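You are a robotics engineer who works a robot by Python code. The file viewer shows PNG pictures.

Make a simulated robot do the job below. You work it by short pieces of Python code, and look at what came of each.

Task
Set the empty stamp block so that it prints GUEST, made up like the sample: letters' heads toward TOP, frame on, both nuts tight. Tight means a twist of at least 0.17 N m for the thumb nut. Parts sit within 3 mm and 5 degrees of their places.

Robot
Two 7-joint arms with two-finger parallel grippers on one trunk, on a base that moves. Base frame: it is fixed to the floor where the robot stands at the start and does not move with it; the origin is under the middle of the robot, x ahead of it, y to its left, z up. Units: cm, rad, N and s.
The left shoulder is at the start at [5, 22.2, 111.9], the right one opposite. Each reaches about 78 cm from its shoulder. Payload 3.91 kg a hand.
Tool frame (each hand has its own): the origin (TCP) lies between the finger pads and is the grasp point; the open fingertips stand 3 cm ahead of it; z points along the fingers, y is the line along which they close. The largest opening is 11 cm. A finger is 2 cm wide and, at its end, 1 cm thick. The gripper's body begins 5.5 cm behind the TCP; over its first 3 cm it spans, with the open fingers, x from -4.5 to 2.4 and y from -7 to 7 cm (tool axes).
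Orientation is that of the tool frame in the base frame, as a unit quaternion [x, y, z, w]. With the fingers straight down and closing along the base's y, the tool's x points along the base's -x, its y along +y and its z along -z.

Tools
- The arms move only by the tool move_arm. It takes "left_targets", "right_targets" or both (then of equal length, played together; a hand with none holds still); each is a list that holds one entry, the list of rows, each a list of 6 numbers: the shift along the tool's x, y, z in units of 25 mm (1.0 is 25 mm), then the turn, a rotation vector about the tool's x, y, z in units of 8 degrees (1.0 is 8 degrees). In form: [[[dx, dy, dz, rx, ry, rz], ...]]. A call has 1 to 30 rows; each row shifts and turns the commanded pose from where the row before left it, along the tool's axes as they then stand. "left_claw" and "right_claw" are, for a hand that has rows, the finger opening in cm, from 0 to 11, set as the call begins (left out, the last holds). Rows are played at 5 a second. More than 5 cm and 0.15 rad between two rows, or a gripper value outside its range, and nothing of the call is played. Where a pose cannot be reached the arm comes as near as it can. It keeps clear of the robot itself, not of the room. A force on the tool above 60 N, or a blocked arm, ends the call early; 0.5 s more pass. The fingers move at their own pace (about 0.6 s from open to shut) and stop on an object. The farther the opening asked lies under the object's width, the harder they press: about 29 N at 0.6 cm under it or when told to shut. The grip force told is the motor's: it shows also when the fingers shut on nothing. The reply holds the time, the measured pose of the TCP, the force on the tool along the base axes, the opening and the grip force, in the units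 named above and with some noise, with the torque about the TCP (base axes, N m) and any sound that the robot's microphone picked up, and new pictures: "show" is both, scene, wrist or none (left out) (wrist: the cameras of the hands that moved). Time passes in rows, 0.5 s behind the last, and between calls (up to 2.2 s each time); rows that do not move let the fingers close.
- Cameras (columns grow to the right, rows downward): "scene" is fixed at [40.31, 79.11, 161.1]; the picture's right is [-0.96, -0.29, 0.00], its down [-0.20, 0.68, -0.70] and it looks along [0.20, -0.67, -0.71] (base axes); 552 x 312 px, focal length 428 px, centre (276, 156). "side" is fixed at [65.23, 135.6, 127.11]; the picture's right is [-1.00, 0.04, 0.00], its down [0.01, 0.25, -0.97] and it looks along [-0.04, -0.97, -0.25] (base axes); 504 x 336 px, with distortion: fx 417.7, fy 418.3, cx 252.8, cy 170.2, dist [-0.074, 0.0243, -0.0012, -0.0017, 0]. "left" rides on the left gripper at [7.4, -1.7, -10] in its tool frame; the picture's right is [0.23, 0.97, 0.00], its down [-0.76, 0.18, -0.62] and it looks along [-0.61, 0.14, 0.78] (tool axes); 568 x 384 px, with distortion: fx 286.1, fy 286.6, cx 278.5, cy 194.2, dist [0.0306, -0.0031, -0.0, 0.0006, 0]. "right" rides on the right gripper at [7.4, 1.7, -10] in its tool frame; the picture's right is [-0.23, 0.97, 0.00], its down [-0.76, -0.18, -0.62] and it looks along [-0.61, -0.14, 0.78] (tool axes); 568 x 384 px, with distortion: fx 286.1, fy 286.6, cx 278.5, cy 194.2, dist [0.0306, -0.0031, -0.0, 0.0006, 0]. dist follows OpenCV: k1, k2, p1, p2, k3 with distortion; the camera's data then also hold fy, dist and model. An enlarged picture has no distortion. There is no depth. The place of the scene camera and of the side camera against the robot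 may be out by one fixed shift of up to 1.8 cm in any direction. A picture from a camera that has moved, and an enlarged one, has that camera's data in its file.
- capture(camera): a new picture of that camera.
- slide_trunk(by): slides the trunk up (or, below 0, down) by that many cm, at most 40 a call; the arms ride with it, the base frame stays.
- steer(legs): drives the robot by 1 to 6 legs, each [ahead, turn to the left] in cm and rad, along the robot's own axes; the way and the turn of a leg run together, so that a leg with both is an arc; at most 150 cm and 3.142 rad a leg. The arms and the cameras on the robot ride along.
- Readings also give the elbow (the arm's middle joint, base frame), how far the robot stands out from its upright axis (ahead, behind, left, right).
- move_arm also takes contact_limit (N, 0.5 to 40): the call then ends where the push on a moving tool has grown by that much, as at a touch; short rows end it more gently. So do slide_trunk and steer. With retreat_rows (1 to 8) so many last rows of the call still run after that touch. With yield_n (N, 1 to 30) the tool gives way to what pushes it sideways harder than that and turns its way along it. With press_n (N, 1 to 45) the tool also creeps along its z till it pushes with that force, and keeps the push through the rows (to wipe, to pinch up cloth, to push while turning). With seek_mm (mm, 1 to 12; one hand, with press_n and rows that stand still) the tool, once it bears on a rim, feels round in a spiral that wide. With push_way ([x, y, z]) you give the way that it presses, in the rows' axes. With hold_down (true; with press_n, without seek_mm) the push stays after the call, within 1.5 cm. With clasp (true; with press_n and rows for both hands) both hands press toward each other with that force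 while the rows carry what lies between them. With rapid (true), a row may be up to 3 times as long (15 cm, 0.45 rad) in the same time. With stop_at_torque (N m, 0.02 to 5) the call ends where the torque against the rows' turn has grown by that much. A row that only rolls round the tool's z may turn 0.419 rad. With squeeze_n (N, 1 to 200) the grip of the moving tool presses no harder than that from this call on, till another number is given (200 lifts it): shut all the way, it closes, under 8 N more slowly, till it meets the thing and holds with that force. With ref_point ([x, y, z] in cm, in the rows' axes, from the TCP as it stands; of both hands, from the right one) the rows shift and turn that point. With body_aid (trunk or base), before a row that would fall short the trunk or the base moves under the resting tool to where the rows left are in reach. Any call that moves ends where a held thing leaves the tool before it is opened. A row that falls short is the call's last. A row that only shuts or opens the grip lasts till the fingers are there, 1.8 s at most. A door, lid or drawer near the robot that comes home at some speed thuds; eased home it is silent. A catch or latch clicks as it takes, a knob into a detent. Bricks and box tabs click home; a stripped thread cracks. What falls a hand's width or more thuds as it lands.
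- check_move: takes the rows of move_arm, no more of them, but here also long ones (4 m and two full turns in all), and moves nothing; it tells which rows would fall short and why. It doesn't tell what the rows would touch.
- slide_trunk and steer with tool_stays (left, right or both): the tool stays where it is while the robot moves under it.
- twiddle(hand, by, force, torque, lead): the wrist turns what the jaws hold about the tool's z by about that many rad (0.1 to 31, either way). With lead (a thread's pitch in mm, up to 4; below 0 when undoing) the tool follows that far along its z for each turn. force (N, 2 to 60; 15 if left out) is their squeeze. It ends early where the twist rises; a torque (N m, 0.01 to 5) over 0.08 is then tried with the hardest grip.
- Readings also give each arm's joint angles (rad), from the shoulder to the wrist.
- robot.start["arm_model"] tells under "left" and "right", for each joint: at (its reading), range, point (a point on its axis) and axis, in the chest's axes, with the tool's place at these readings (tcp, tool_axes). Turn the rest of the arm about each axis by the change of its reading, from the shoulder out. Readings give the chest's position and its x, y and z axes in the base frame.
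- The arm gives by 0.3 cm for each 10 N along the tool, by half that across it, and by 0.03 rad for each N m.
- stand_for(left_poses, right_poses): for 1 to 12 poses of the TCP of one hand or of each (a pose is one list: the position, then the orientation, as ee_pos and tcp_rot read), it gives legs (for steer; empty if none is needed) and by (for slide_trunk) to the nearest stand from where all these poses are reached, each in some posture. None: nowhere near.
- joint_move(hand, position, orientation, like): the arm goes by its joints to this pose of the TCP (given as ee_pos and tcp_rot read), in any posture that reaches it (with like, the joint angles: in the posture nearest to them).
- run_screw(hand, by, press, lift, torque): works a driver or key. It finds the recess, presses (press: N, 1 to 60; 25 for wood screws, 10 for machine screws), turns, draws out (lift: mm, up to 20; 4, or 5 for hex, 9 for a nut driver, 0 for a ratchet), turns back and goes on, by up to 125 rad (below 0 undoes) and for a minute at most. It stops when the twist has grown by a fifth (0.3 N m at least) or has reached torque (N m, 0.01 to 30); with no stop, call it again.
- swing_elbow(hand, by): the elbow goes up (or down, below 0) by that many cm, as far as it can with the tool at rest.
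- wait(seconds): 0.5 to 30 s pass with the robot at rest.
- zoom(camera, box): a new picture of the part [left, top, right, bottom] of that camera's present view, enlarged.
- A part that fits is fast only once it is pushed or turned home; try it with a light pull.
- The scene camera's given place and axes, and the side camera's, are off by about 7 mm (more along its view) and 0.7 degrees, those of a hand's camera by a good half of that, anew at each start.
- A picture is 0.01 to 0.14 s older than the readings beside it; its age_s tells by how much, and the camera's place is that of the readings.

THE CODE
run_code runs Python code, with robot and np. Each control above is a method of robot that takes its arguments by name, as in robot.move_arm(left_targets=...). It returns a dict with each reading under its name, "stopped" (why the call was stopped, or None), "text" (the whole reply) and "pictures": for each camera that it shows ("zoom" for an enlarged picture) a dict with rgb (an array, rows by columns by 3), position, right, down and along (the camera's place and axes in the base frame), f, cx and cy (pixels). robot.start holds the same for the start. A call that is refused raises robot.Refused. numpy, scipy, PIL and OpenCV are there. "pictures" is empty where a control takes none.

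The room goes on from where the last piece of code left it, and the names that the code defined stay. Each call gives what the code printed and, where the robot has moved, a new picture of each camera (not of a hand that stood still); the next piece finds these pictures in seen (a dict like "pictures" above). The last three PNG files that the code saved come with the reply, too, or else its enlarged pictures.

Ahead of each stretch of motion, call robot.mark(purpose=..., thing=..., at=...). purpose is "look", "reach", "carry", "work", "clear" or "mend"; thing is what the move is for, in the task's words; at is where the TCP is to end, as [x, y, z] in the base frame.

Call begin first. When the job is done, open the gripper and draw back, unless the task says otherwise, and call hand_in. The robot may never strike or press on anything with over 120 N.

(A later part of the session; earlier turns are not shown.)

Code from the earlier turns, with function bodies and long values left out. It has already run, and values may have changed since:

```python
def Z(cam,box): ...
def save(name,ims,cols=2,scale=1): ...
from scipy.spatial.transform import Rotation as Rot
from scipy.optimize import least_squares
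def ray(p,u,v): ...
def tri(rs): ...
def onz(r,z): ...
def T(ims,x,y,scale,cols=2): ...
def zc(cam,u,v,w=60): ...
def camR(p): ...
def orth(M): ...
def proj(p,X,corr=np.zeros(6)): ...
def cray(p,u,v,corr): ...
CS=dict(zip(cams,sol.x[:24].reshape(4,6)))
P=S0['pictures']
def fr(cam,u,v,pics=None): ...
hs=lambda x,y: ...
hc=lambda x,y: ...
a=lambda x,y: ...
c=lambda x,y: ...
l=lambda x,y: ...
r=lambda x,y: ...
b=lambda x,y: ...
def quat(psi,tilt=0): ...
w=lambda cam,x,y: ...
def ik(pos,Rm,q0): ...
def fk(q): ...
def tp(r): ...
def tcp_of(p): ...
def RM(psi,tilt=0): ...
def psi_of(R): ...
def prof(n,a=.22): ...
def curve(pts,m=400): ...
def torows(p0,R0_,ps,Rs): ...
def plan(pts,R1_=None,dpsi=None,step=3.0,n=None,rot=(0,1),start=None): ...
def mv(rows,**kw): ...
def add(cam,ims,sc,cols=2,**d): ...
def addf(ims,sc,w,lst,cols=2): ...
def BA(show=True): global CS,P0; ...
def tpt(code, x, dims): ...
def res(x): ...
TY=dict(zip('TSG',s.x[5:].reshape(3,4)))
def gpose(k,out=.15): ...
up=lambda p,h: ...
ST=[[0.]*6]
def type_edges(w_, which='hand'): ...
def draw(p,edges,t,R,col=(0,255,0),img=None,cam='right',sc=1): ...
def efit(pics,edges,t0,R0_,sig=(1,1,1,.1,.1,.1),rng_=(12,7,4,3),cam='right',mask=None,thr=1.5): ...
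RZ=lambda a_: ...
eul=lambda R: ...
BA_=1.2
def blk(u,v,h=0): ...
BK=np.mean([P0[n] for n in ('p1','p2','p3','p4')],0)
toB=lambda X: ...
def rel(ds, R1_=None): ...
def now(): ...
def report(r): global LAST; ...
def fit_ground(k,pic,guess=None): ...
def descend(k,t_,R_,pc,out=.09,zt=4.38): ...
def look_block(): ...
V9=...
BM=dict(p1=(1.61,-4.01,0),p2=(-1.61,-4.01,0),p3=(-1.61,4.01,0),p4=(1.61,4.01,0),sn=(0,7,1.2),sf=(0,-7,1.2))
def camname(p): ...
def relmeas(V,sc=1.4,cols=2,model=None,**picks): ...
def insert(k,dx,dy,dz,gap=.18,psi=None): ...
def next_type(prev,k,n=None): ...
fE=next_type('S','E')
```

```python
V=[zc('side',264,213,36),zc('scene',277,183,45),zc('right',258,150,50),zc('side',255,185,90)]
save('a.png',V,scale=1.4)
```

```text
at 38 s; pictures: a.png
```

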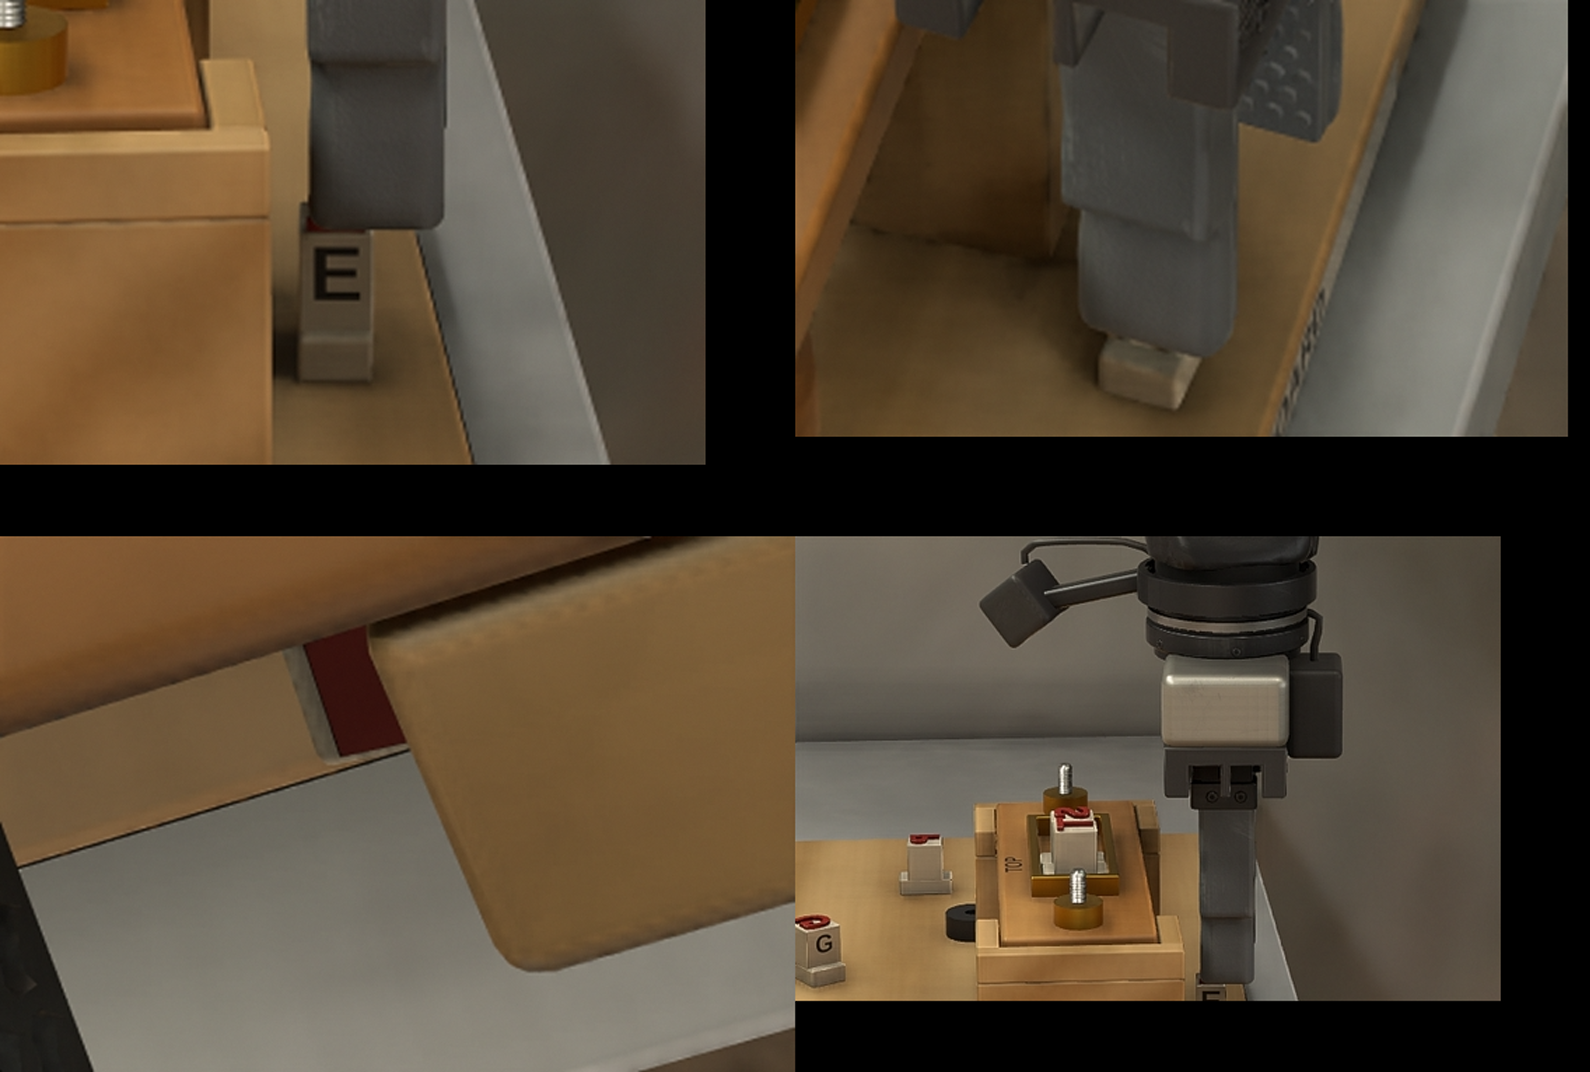

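```python
t_,R_,pc=fE
p,R=now()
tE=pc+R@[.56,.06,6.25]
def carry(k,edge):
    p,R=now()
    hv=blk(0.03,edge-.22-1.17,0);hv[2]=96.95
    robot.mark(purpose='carry',thing='letter '+k,at=hv.tolist())
    rows,ps=plan([up(p,8),up(p,13.8),up(hv,2.2),hv],RM(BA_+.3),rot=(.18,.97))
    print(len(rows),np.abs(rows).max(0))
    mv(rows+ST);return look_block()
if descend('E',tE,RZ(-94.6),pc):
    V11=carry('E',3.67-1.41-1.34)
```

```text
t 38.9 stopped None | cam-tcp [58.943 13.416 85.439] psi -94.27 z [ 0.005  0.002 -1.   ] | read [58.81, 13.48, 85.42] F [-0.4, 0.6, -0.2] None M [0.01, 0.01, 0.03] w 3.21 gf 0.1 q [1.791, 1.258, -2.114, 2.238, -1.731, 1.267, 1.918]
   right joints allow a turn about the tool's z of [1.047, -4.887]
t 40.4 stopped None | cam-tcp [58.972 13.472 85.362] psi -93.85 z [ 0.002  0.004 -1.   ] | read [58.84, 13.46, 85.4] F [-0.1, 0.3, -0.3] [-0.08, 0.16, -0.12] M [-0.01, 0.03, 0.02] w 1.53 gf 13.8 q [1.789, 1.26, -2.112, 2.238, -1.733, 1.267, 1.908]
   right joints allow a turn about the tool's z of [1.047, -4.887]
20 [0.489 0.337 0.542 0.002 0.005 0.965]
t 44.6 stopped None | cam-tcp [64.997 17.586 97.112] psi 1.35 z [ 0.    -0.002 -1.   ] | read [64.99, 17.55, 97.04] F [0.3, 0.1, -0.2] None M [0.0, -0.04, 0.0] w 1.53 gf 14.2 q [1.958, 1.168, -1.895, 1.963, -1.421, 1.548, 0.031]
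   right joints allow a turn about the tool's z of [2.967, -2.967]
at 45 s; pictures: scene, right, side, b.png
```

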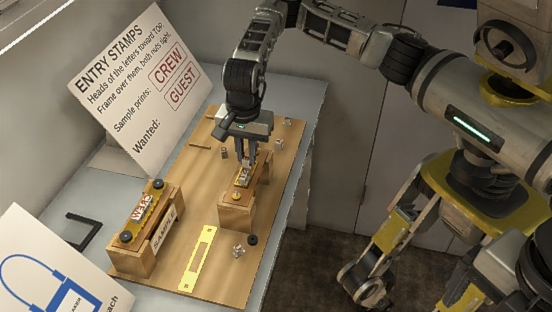

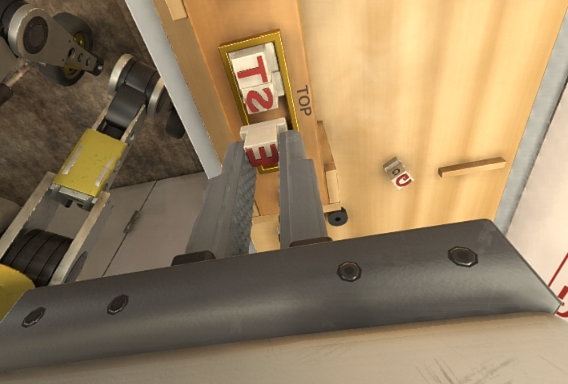

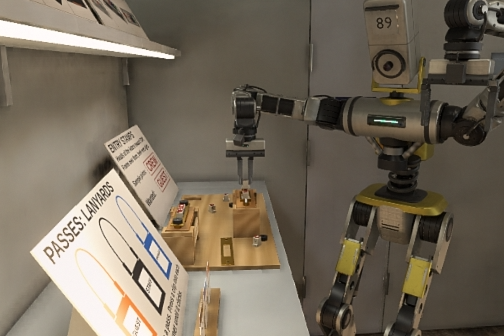

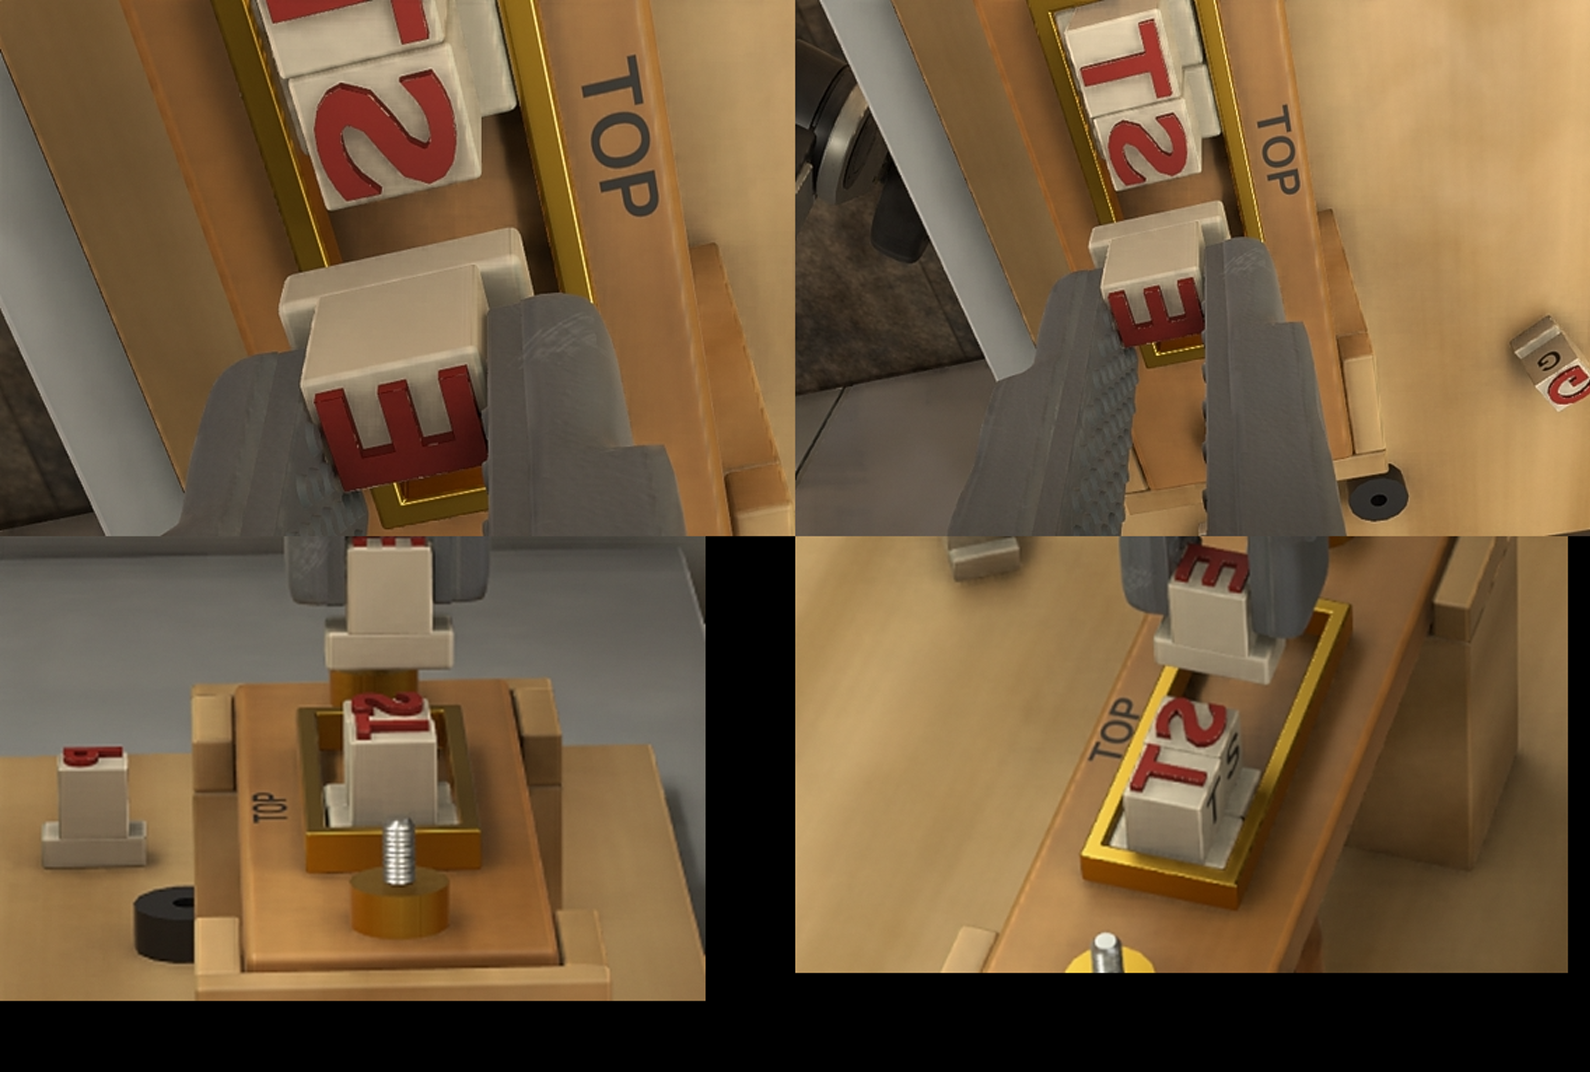

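```python
m=relmeas(V11,p3=[(1030,2),(481,829),(1238,885)],p4=[(305,832),(1082,852)],p2=[(384,529),(1353,603)],p1=[(297,709)],
 hb1=[(518,226),(326,668),(1155,662)],hb2=[(285,276),(453,666),(1268,684)],ht1=[(479,346),(347,548),(1169,577)],ht2=[(301,384),(432,546),(1245,592)],
 n3=[(328,211),(430,698),(1239,710)],n4=[(479,176),(343,700),(1162,696)])
```

```text
block [ 0.012  0.002 -0.018] 0.11 cam [0.043 0.007 0.114] rms 0.83 max 3.3
  hb1 [1.105 0.598 2.142]
  hb2 [-1.284  0.602  2.148]
  ht1 [0.712 0.614 4.504]
  ht2 [-0.892  0.608  4.518]
  n3 [-0.78   0.959  1.627]
  n4 [0.808 0.982 1.632]
at 45 s; pictures: none, as the robot has not moved
```

```python
V12=insert('E',.075,.30,-2.92)
```

```text
t 46.7 stopped stopped in row 8 (right hand): the force on the tool changed by as much as was asked; the commanded pose now lies on the row's line, as far along as the tool got | cam-tcp [65.232 17.688 94.681] psi 1.21 z [-0.    -0.003 -1.   ] | read [65.08, 17.61, 94.74] F [-0.1, 0.4, -0.1] None M [0.01, 0.02, 0.0] w 1.53 gf 14.0 q [1.904, 1.168, -1.911, 1.962, -1.461, 1.496, 0.033]
   right joints allow a turn about the tool's z of [2.967, -2.967]
moved [ 0.162  0.081 -2.365]
at 47 s; pictures: scene, right, side, b.png
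```

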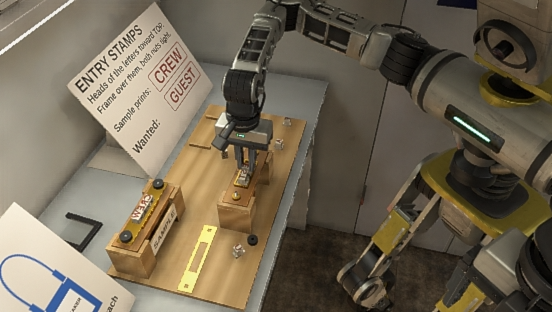

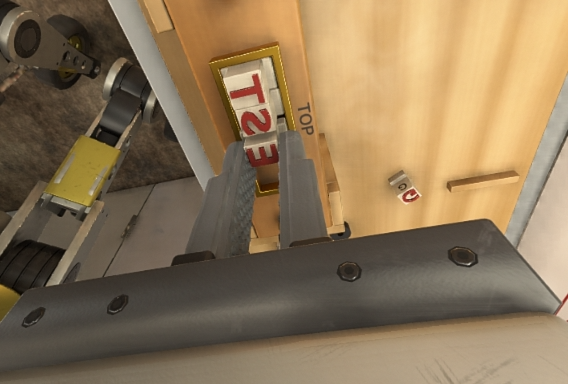

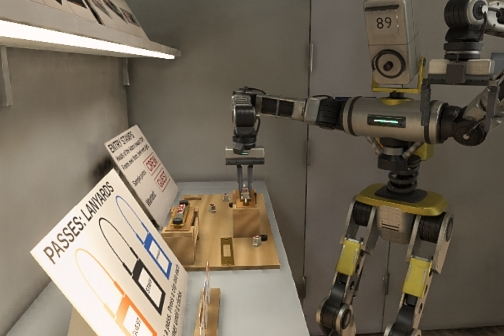

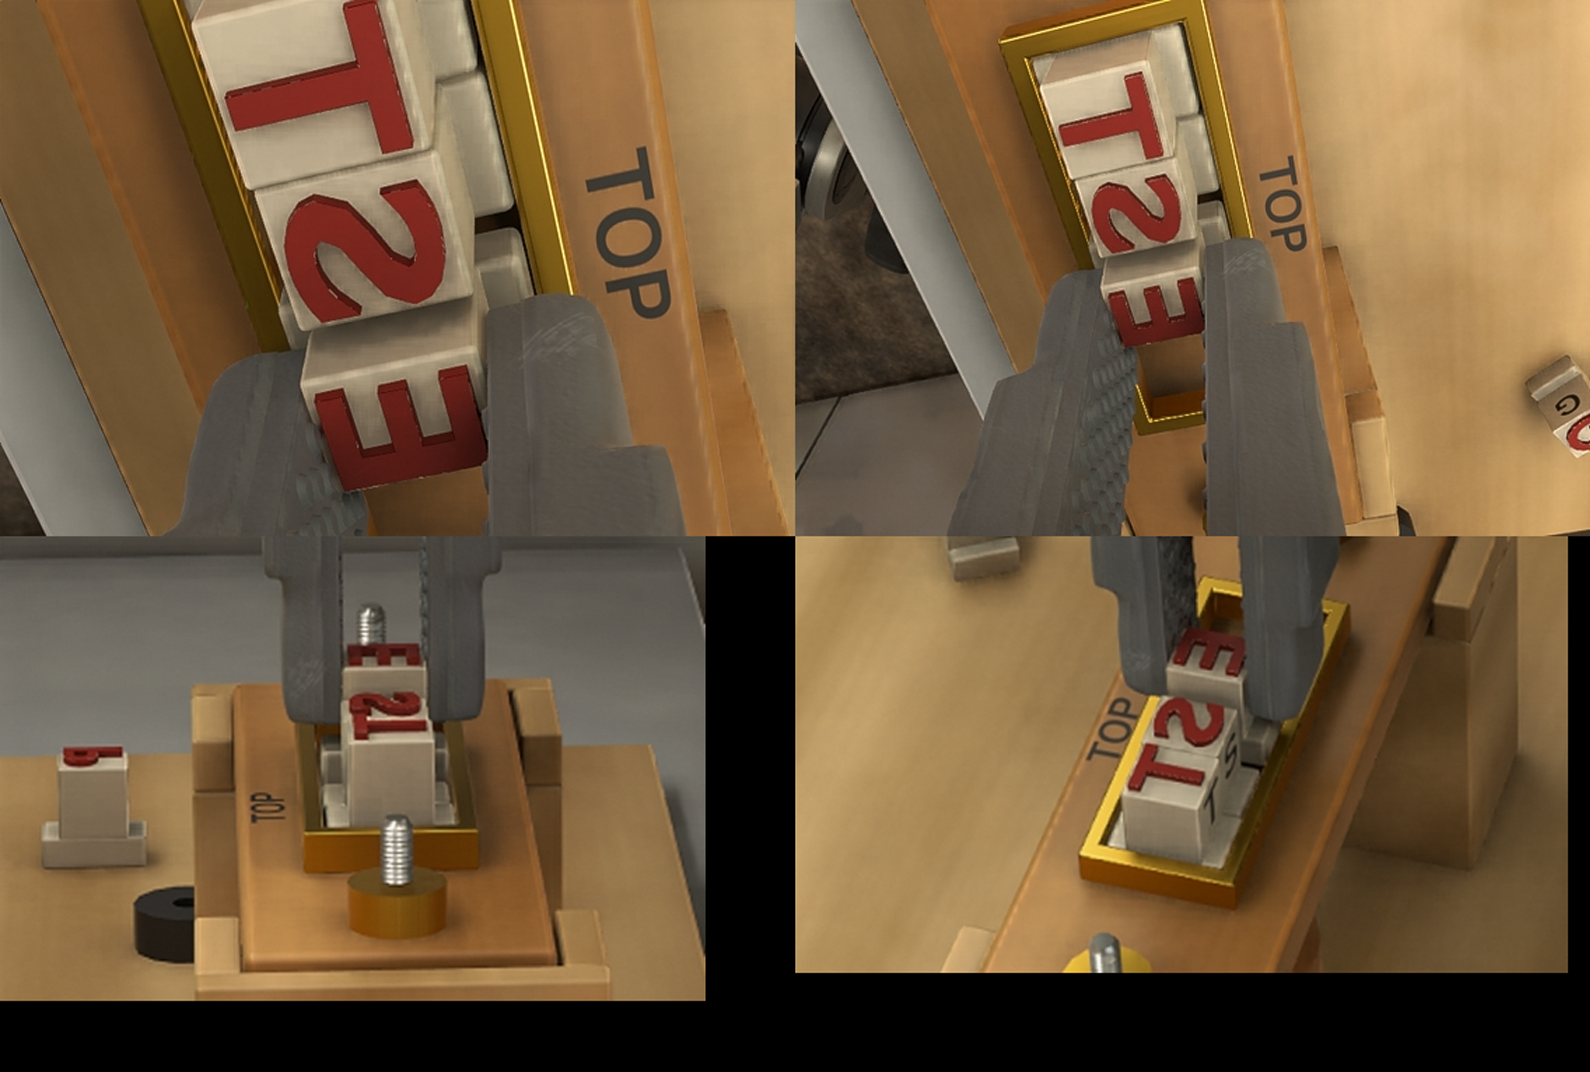

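```python
m=relmeas(V12,p3=[(998,44),(479,829),(1236,884)],p4=[(303,832),(1079,851)],p2=[(1141,435),(1350,602)],p1=[(1206,576)],
 ht1=[(479,346),(343,670),(1167,664)],ht2=[(301,384),(427,668),(1243,678)],
 n3=[(301,333),(428,698),(1237,709)],n4=[(470,294),(341,700),(1160,695)])
print(toB(onz(cray(*T(V12,518,226,1.4),CS['right']),BK[2]+m['ht1'][2]-2.37)))
```

```text
block [ 0.044  0.016 -0.006] 0.14 cam [-0.073 -0.029  0.15 ] rms 0.92 max 2.5
  ht1 [0.803 0.672 2.122]
  ht2 [-0.799  0.666  2.131]
  n3 [-0.778  0.899  1.603]
  n4 [0.798 0.936 1.615]
[ 1.322  0.759 -0.248]
at 47 s; pictures: none, as the robot has not moved
```

```python
ds=[[-.01,.06,-.08],[-.02,.13,-.18],[-.02,.19,-.28]]+[[-.02,.21,-.28-.07*i] for i in range(1,7)]
rows,e=rel(ds)
robot.mark(purpose='carry',thing='letter E',at=e.tolist())
p0=now()[0];r=mv(rows+ST*2,contact_limit=2.5);print(now()[0]-p0);V13=look_block()
```

```text
t 49.0 stopped None | cam-tcp [65.259 17.856 94.182] psi 1.14 z [-0.001 -0.004 -1.   ] | read [65.14, 17.87, 94.25] F [0.1, 0.6, 1.6] [0.51, -0.13, 1.46] M [-0.03, -0.01, 0.0] w 1.53 gf 13.3 q [1.89, 1.159, -1.915, 1.957, -1.471, 1.482, 0.035]
   right joints allow a turn about the tool's z of [2.967, -2.967]
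[ 0.044  0.214 -0.495]
at 49 s; pictures: scene, right, side, b.png
```

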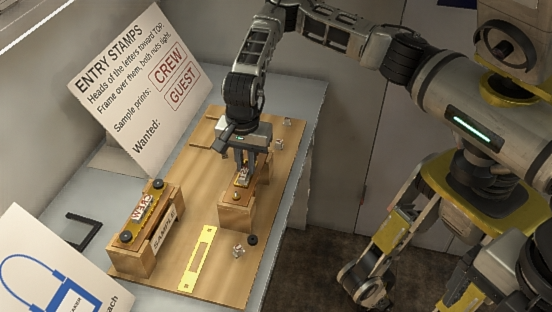

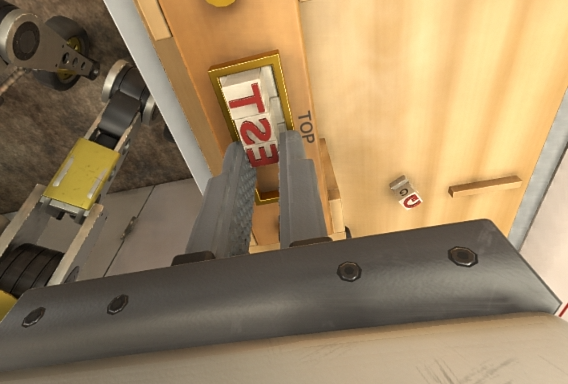

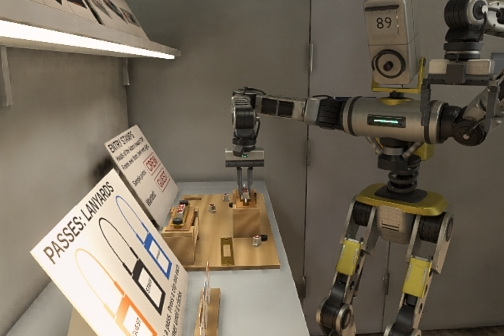

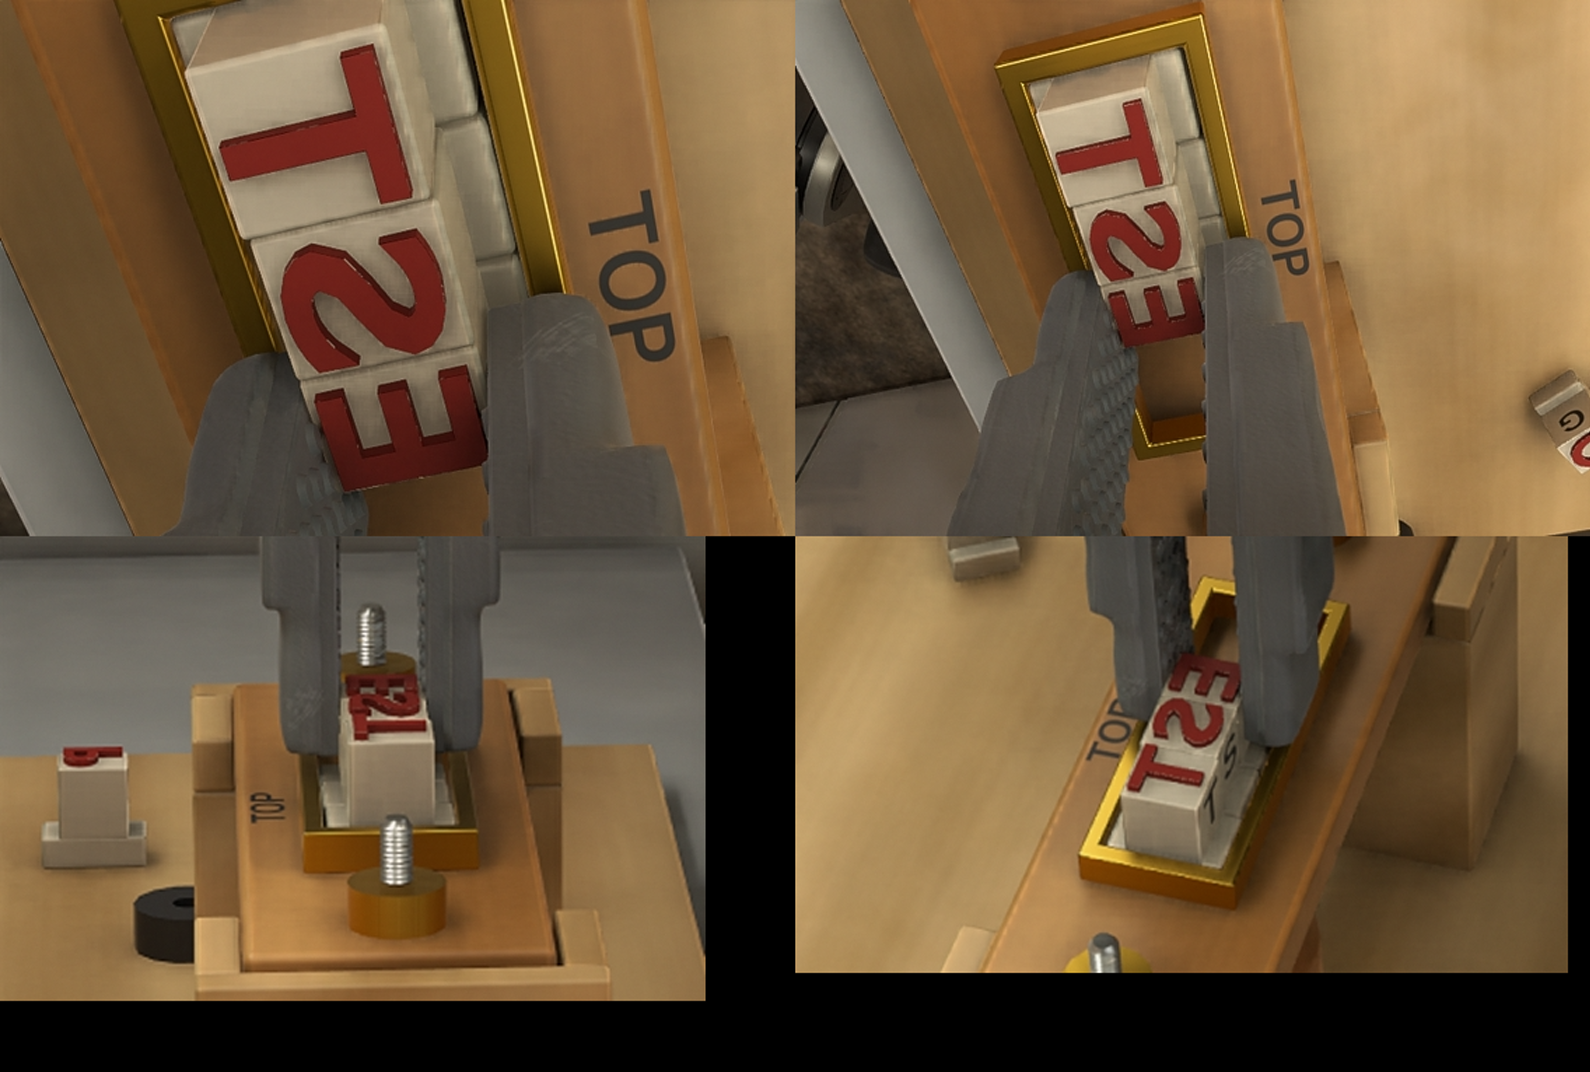

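```python
fU=next_type('E','U')
```

```text
t 49.6 stopped None | cam-tcp [65.296 17.88  94.095] psi 1.38 z [-0.003  0.007 -1.   ] | read [65.14, 17.9, 94.14] F [0.3, -0.5, 0.3] [-0.05, 0.23, 0.69] M [-0.02, 0.0, -0.02] w 3.25 gf 0.2 q [1.888, 1.166, -1.913, 1.96, -1.471, 1.471, 0.031]
   right joints allow a turn about the tool's z of [2.967, -2.967]
23 [0.582 0.601 0.638 0.007 0.003 0.993]
t 54.5 stopped None | cam-tcp [61.856 32.817 87.149] psi -122.50 z [ 0.005 -0.005 -1.   ] | read [61.78, 32.86, 87.25] F [-0.3, -0.3, 0.1] None M [0.0, -0.04, 0.01] w 3.25 gf 0.1 q [1.738, 0.595, -2.011, 1.538, -1.417, 1.241, 2.309]
   right joints allow a turn about the tool's z of [0.698, -5.236]
U [62.316 32.862 80.995] [  -0.01    -0.121 -122.481] (133, 0.8) in tool [ 0.322 -0.296  6.156] out 0.05706774515608726
at 55 s; pictures: scene, right, side, a.png
```

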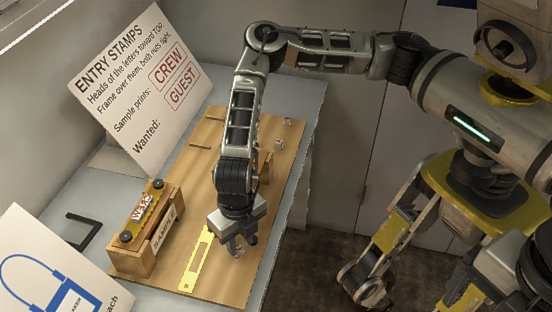

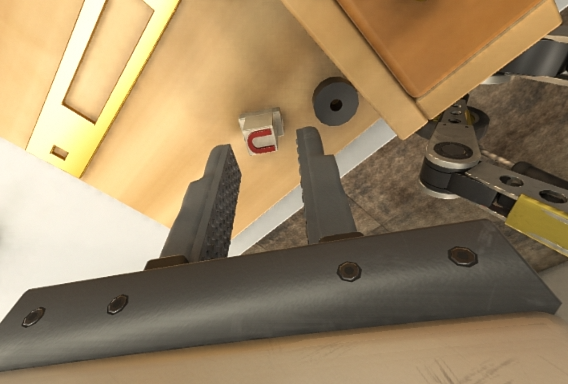

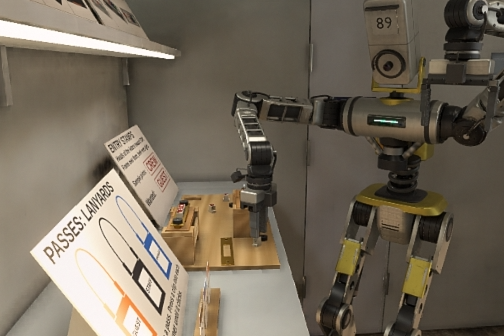

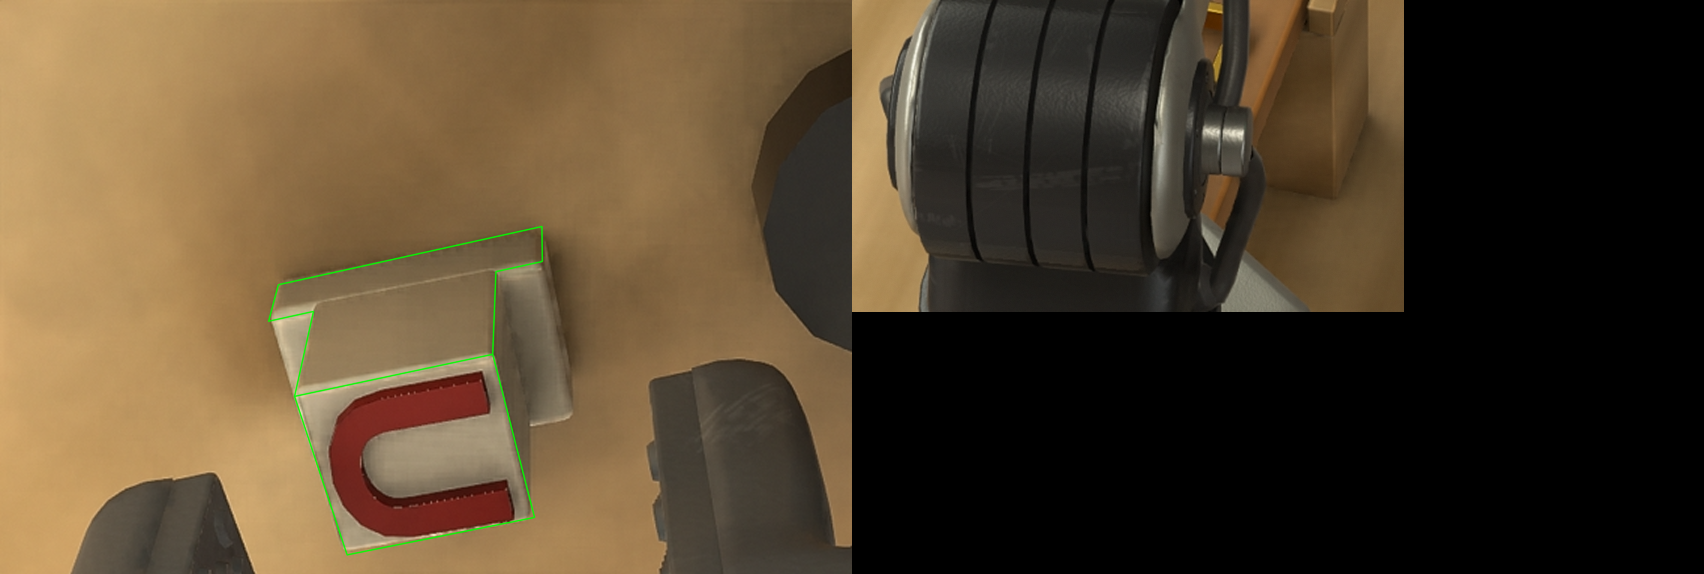

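```python
VU=[zc('right',336,102,90),zc('right',75,130,150)]
save('a.png',VU,scale=1.4)
REST=Rot.from_rotvec(.5*Rot.from_matrix(RM(-122.55)@now()[1].T).as_rotvec()).as_matrix()@now()[1]
_now=now
def now():
    return _now()[0],REST
def mv(rows,**kw):
    global REST
    r=robot.move_arm(right_targets=[rows],**kw);report(r)
    for w_ in rows:REST=REST@Rot.from_rotvec(np.radians(8*np.array(w_[3:]))).as_matrix()
    d=Rot.from_matrix(_now()[1]@REST.T).as_rotvec()
    REST=Rot.from_rotvec(d*(.3 if np.linalg.norm(d)<.03 else 1)).as_matrix()@REST
    return r
if descend('U',*fU):
    V14=carry('U',.9-1.25)
```

```text
t 55.6 stopped None | cam-tcp [61.879 33.237 85.463] psi -121.88 z [ 0.003 -0.006 -1.   ] | read [61.85, 33.23, 85.49] F [0.5, -0.4, -0.3] None M [0.01, 0.03, 0.0] w 3.25 gf 0.0 q [1.7, 0.578, -2.018, 1.504, -1.431, 1.213, 2.292]
   right joints allow a turn about the tool's z of [0.698, -5.236]
t 56.8 stopped None | cam-tcp [61.949 33.045 85.513] psi -121.80 z [ 0.    -0.001 -1.   ] | read [61.87, 33.21, 85.49] F [-0.8, 0.4, -0.2] [0.09, -0.14, -0.12] M [0.04, -0.03, 0.02] w 1.52 gf 13.6 q [1.7, 0.583, -2.016, 1.51, -1.435, 1.206, 2.292]
   right joints allow a turn about the tool's z of [0.698, -5.236]
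25 [0.52  0.598 0.614 0.002 0.001 0.999]
t 62.1 stopped None | cam-tcp [65.231 16.59  96.96 ] psi 1.53 z [-0.001  0.004 -1.   ] | read [65.12, 16.56, 96.98] F [0.3, -0.9, 0.1] None M [-0.01, -0.03, 0.03] w 1.52 gf 13.8 q [1.922, 1.211, -1.848, 1.984, -1.436, 1.569, 0.016]
   right joints allow a turn about the tool's z of [2.967, -2.967]
at 62 s; pictures: scene, right, side, a.png, b.png
```

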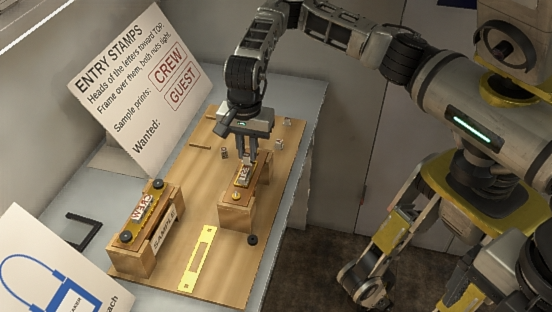

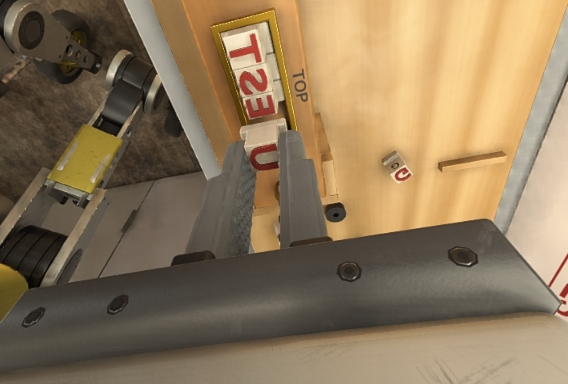

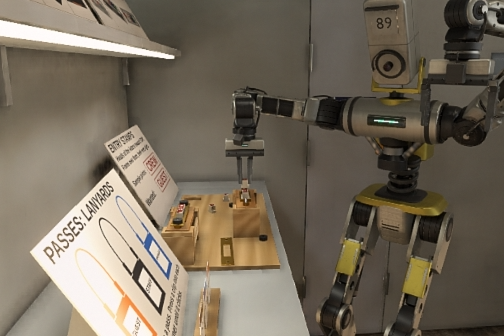

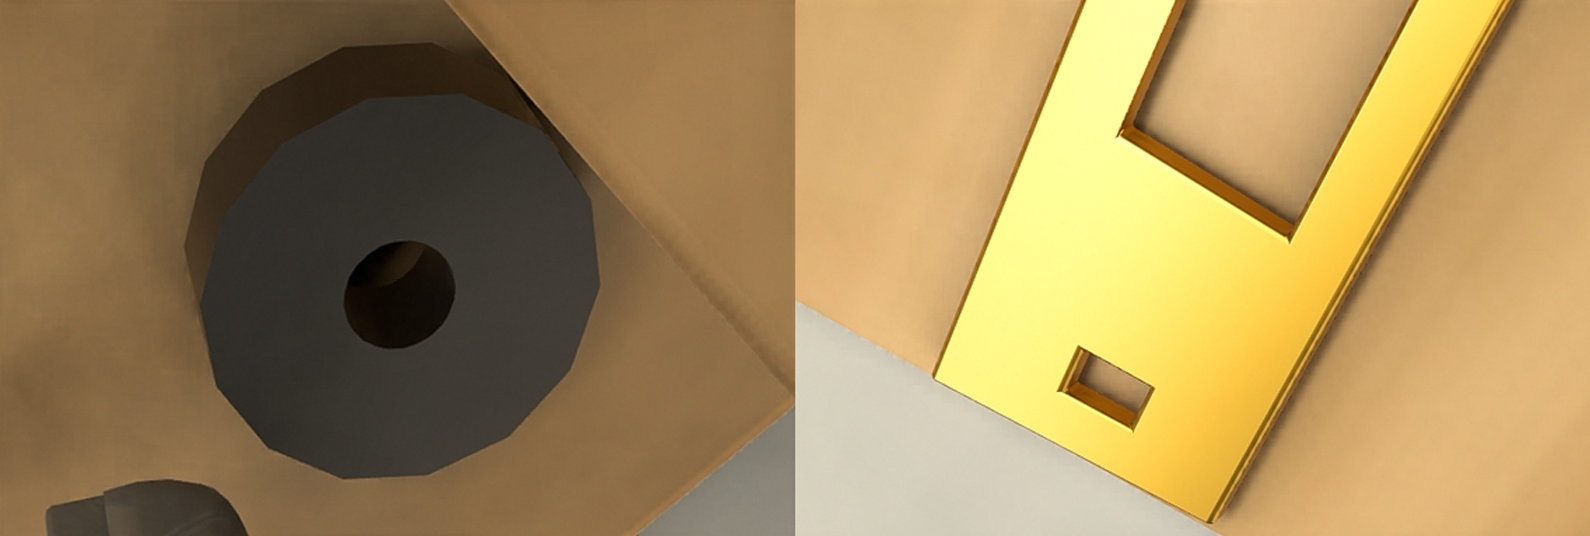

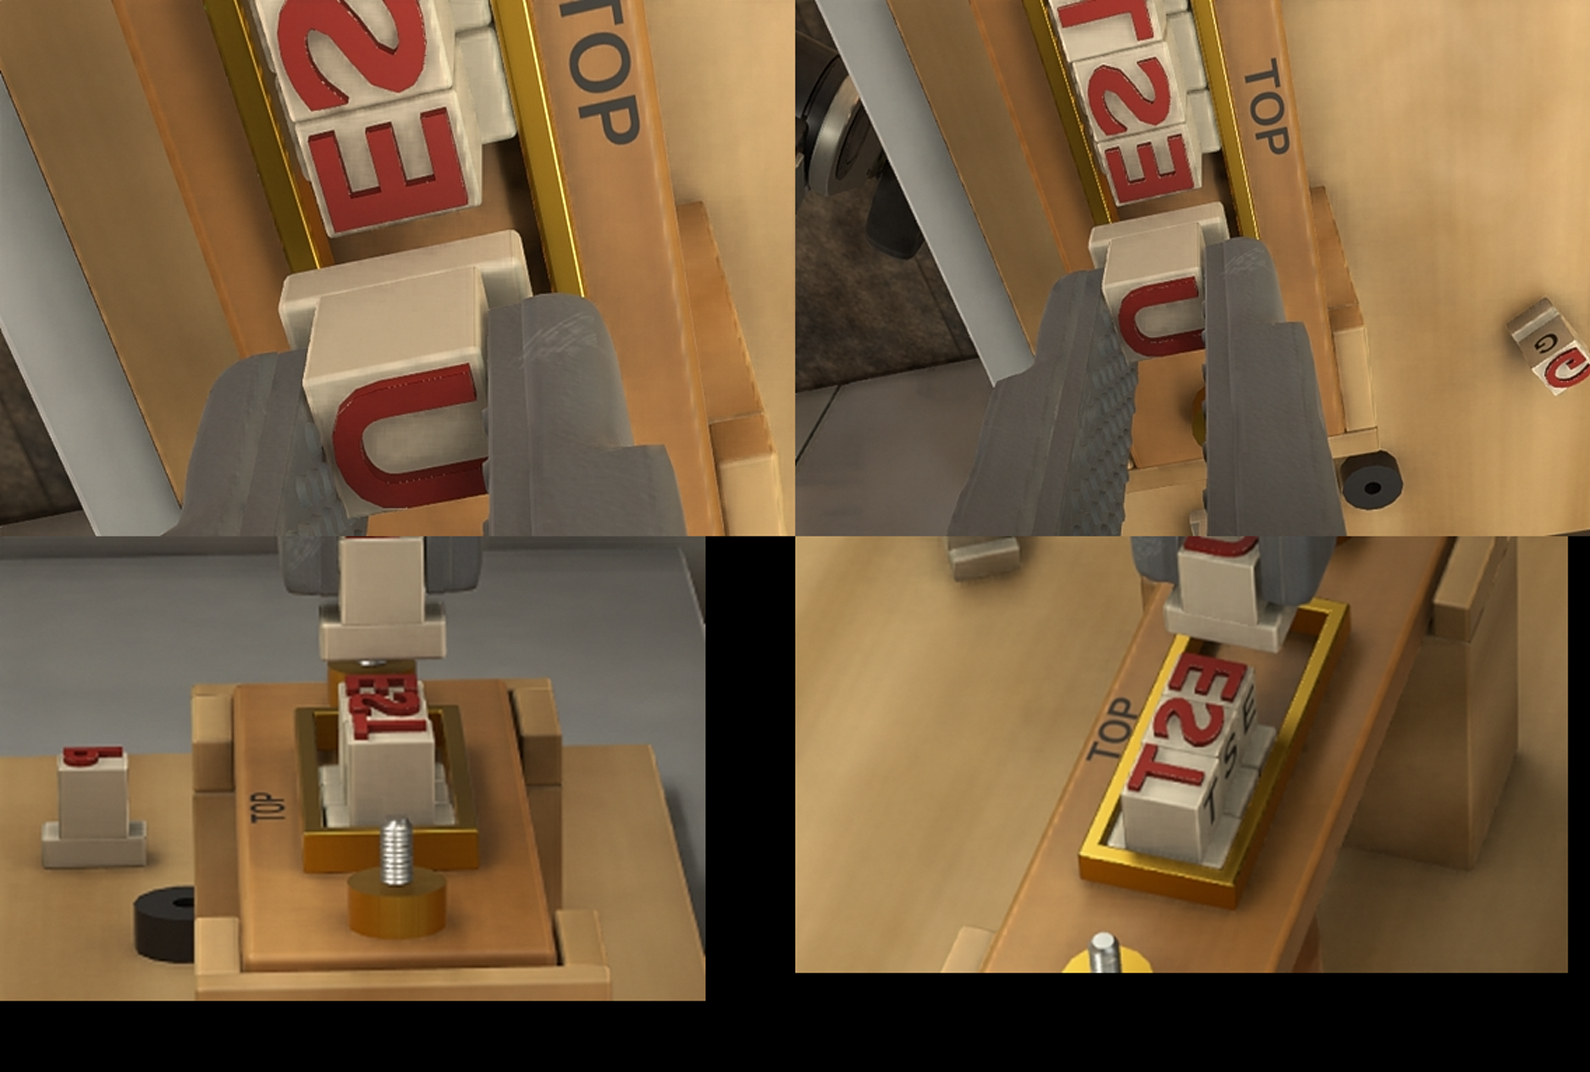

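```python
V14+= [zc('right',245,45,120)]
save('a.png',V14[4:],scale=1.4)
```

```text
at 62 s; pictures: a.png
```

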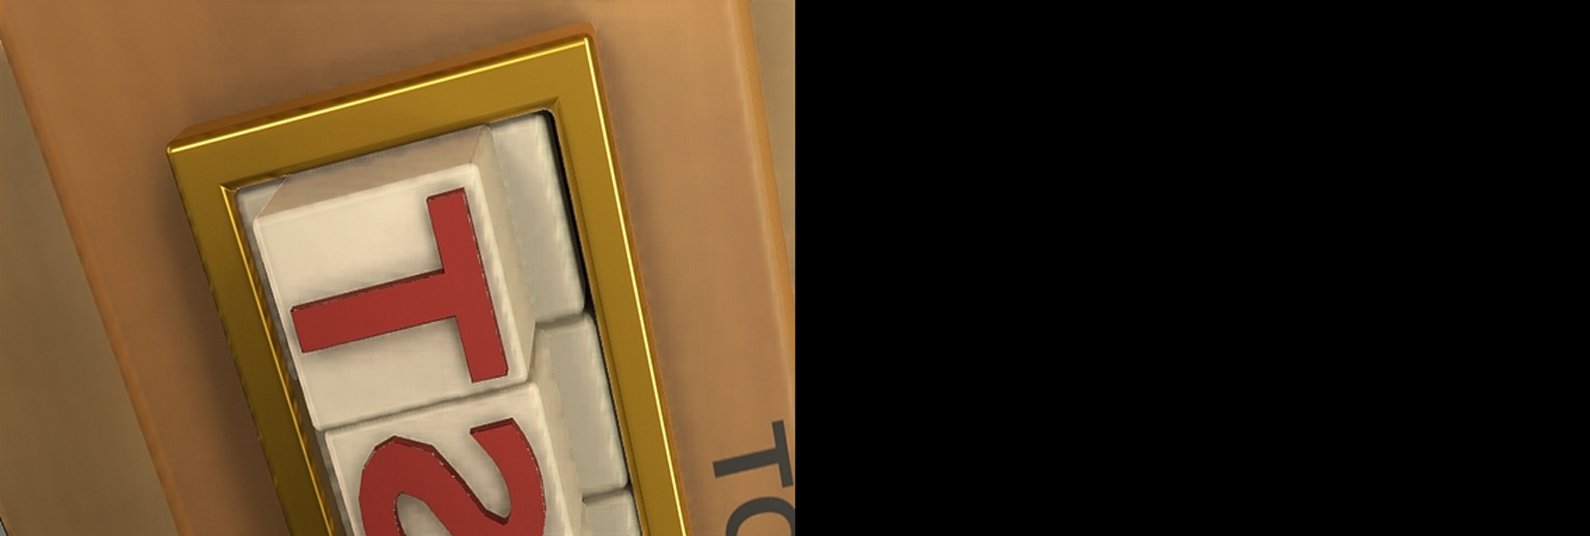

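```python
o5=383*2*1.4
m=relmeas(V14,p3=[(166,150+o5),(479,829),(1236,884)],p4=[(591,35+o5),(303,832),(1079,851)],p2=[(1350,602)],p1=[(295,709)],
 hb1=[(518,228),(319,659),(1164,630)],hb2=[(285,277),(446,657),(1277,652)],ht1=[(480,342),(1179,545)],ht2=[(303,379),(1254,560)],
 n3=[(328,238),(424,683),(1255,668)],n4=[(478,203),(338,684),(1177,654)])
def stage1(k,dx,dy,dz):
    ds=[[dx*f,dy*f,dz*g_] for f,g_ in ((.4,.1),(.8,.3),(1,.55),(1,.78),(1,.93),(1,1))]
    rows,e=rel(ds)
    robot.mark(purpose='carry',thing='letter '+k,at=e.tolist())
    p0=now()[0];r=mv(rows+ST,contact_limit=2.5);print('moved',now()[0]-p0)
    return look_block()
def look_block():
    V=[zc('right',262,125,150),zc('right',250,45,150),zc('side',243,195,45),zc('scene',243,175,70)]
    save('b.png',V,scale=1.4);return V
h=np.mean([m[k] for k in('hb1','hb2','ht1','ht2')],0);n_=(m['n3']+m['n4'])/2
d=(-h[0]-.04,n_[1]-.2-h[1],.17-(h[2]-1.2));print(d)
if abs(d[0])<.2 and abs(d[1])<.3:V15=stage1('U',*d)
```

```text
block [ 0.06   0.026 -0.005] 0.21 cam [-0.063 -0.081  0.01 ] rms 1.08 max 5.0
  hb1 [ 1.165 -0.442  2.02 ]
  hb2 [-1.215 -0.441  2.012]
  ht1 [ 0.816 -0.274  4.584]
  ht2 [-0.775 -0.367  4.423]
  n3 [-0.778 -0.331  1.537]
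  n4 [ 0.806 -0.29   1.567]
(np.float64(-0.037622028699126224), np.float64(-0.12959828249653477), np.float64(-1.8894374208097728))
t 63.7 stopped None | cam-tcp [65.207 16.246 95.08 ] psi 1.51 z [-0.002  0.002 -1.   ] | read [65.05, 16.25, 95.18] F [0.2, 0.2, -0.1] None M [-0.02, 0.0, 0.01] w 1.52 gf 13.6 q [1.883, 1.222, -1.864, 1.998, -1.473, 1.527, 0.019]
   right joints allow a turn about the tool's z of [2.967, -2.967]
moved [-0.047 -0.327 -1.84 ]
at 64 s; pictures: scene, right, side, b.png
```

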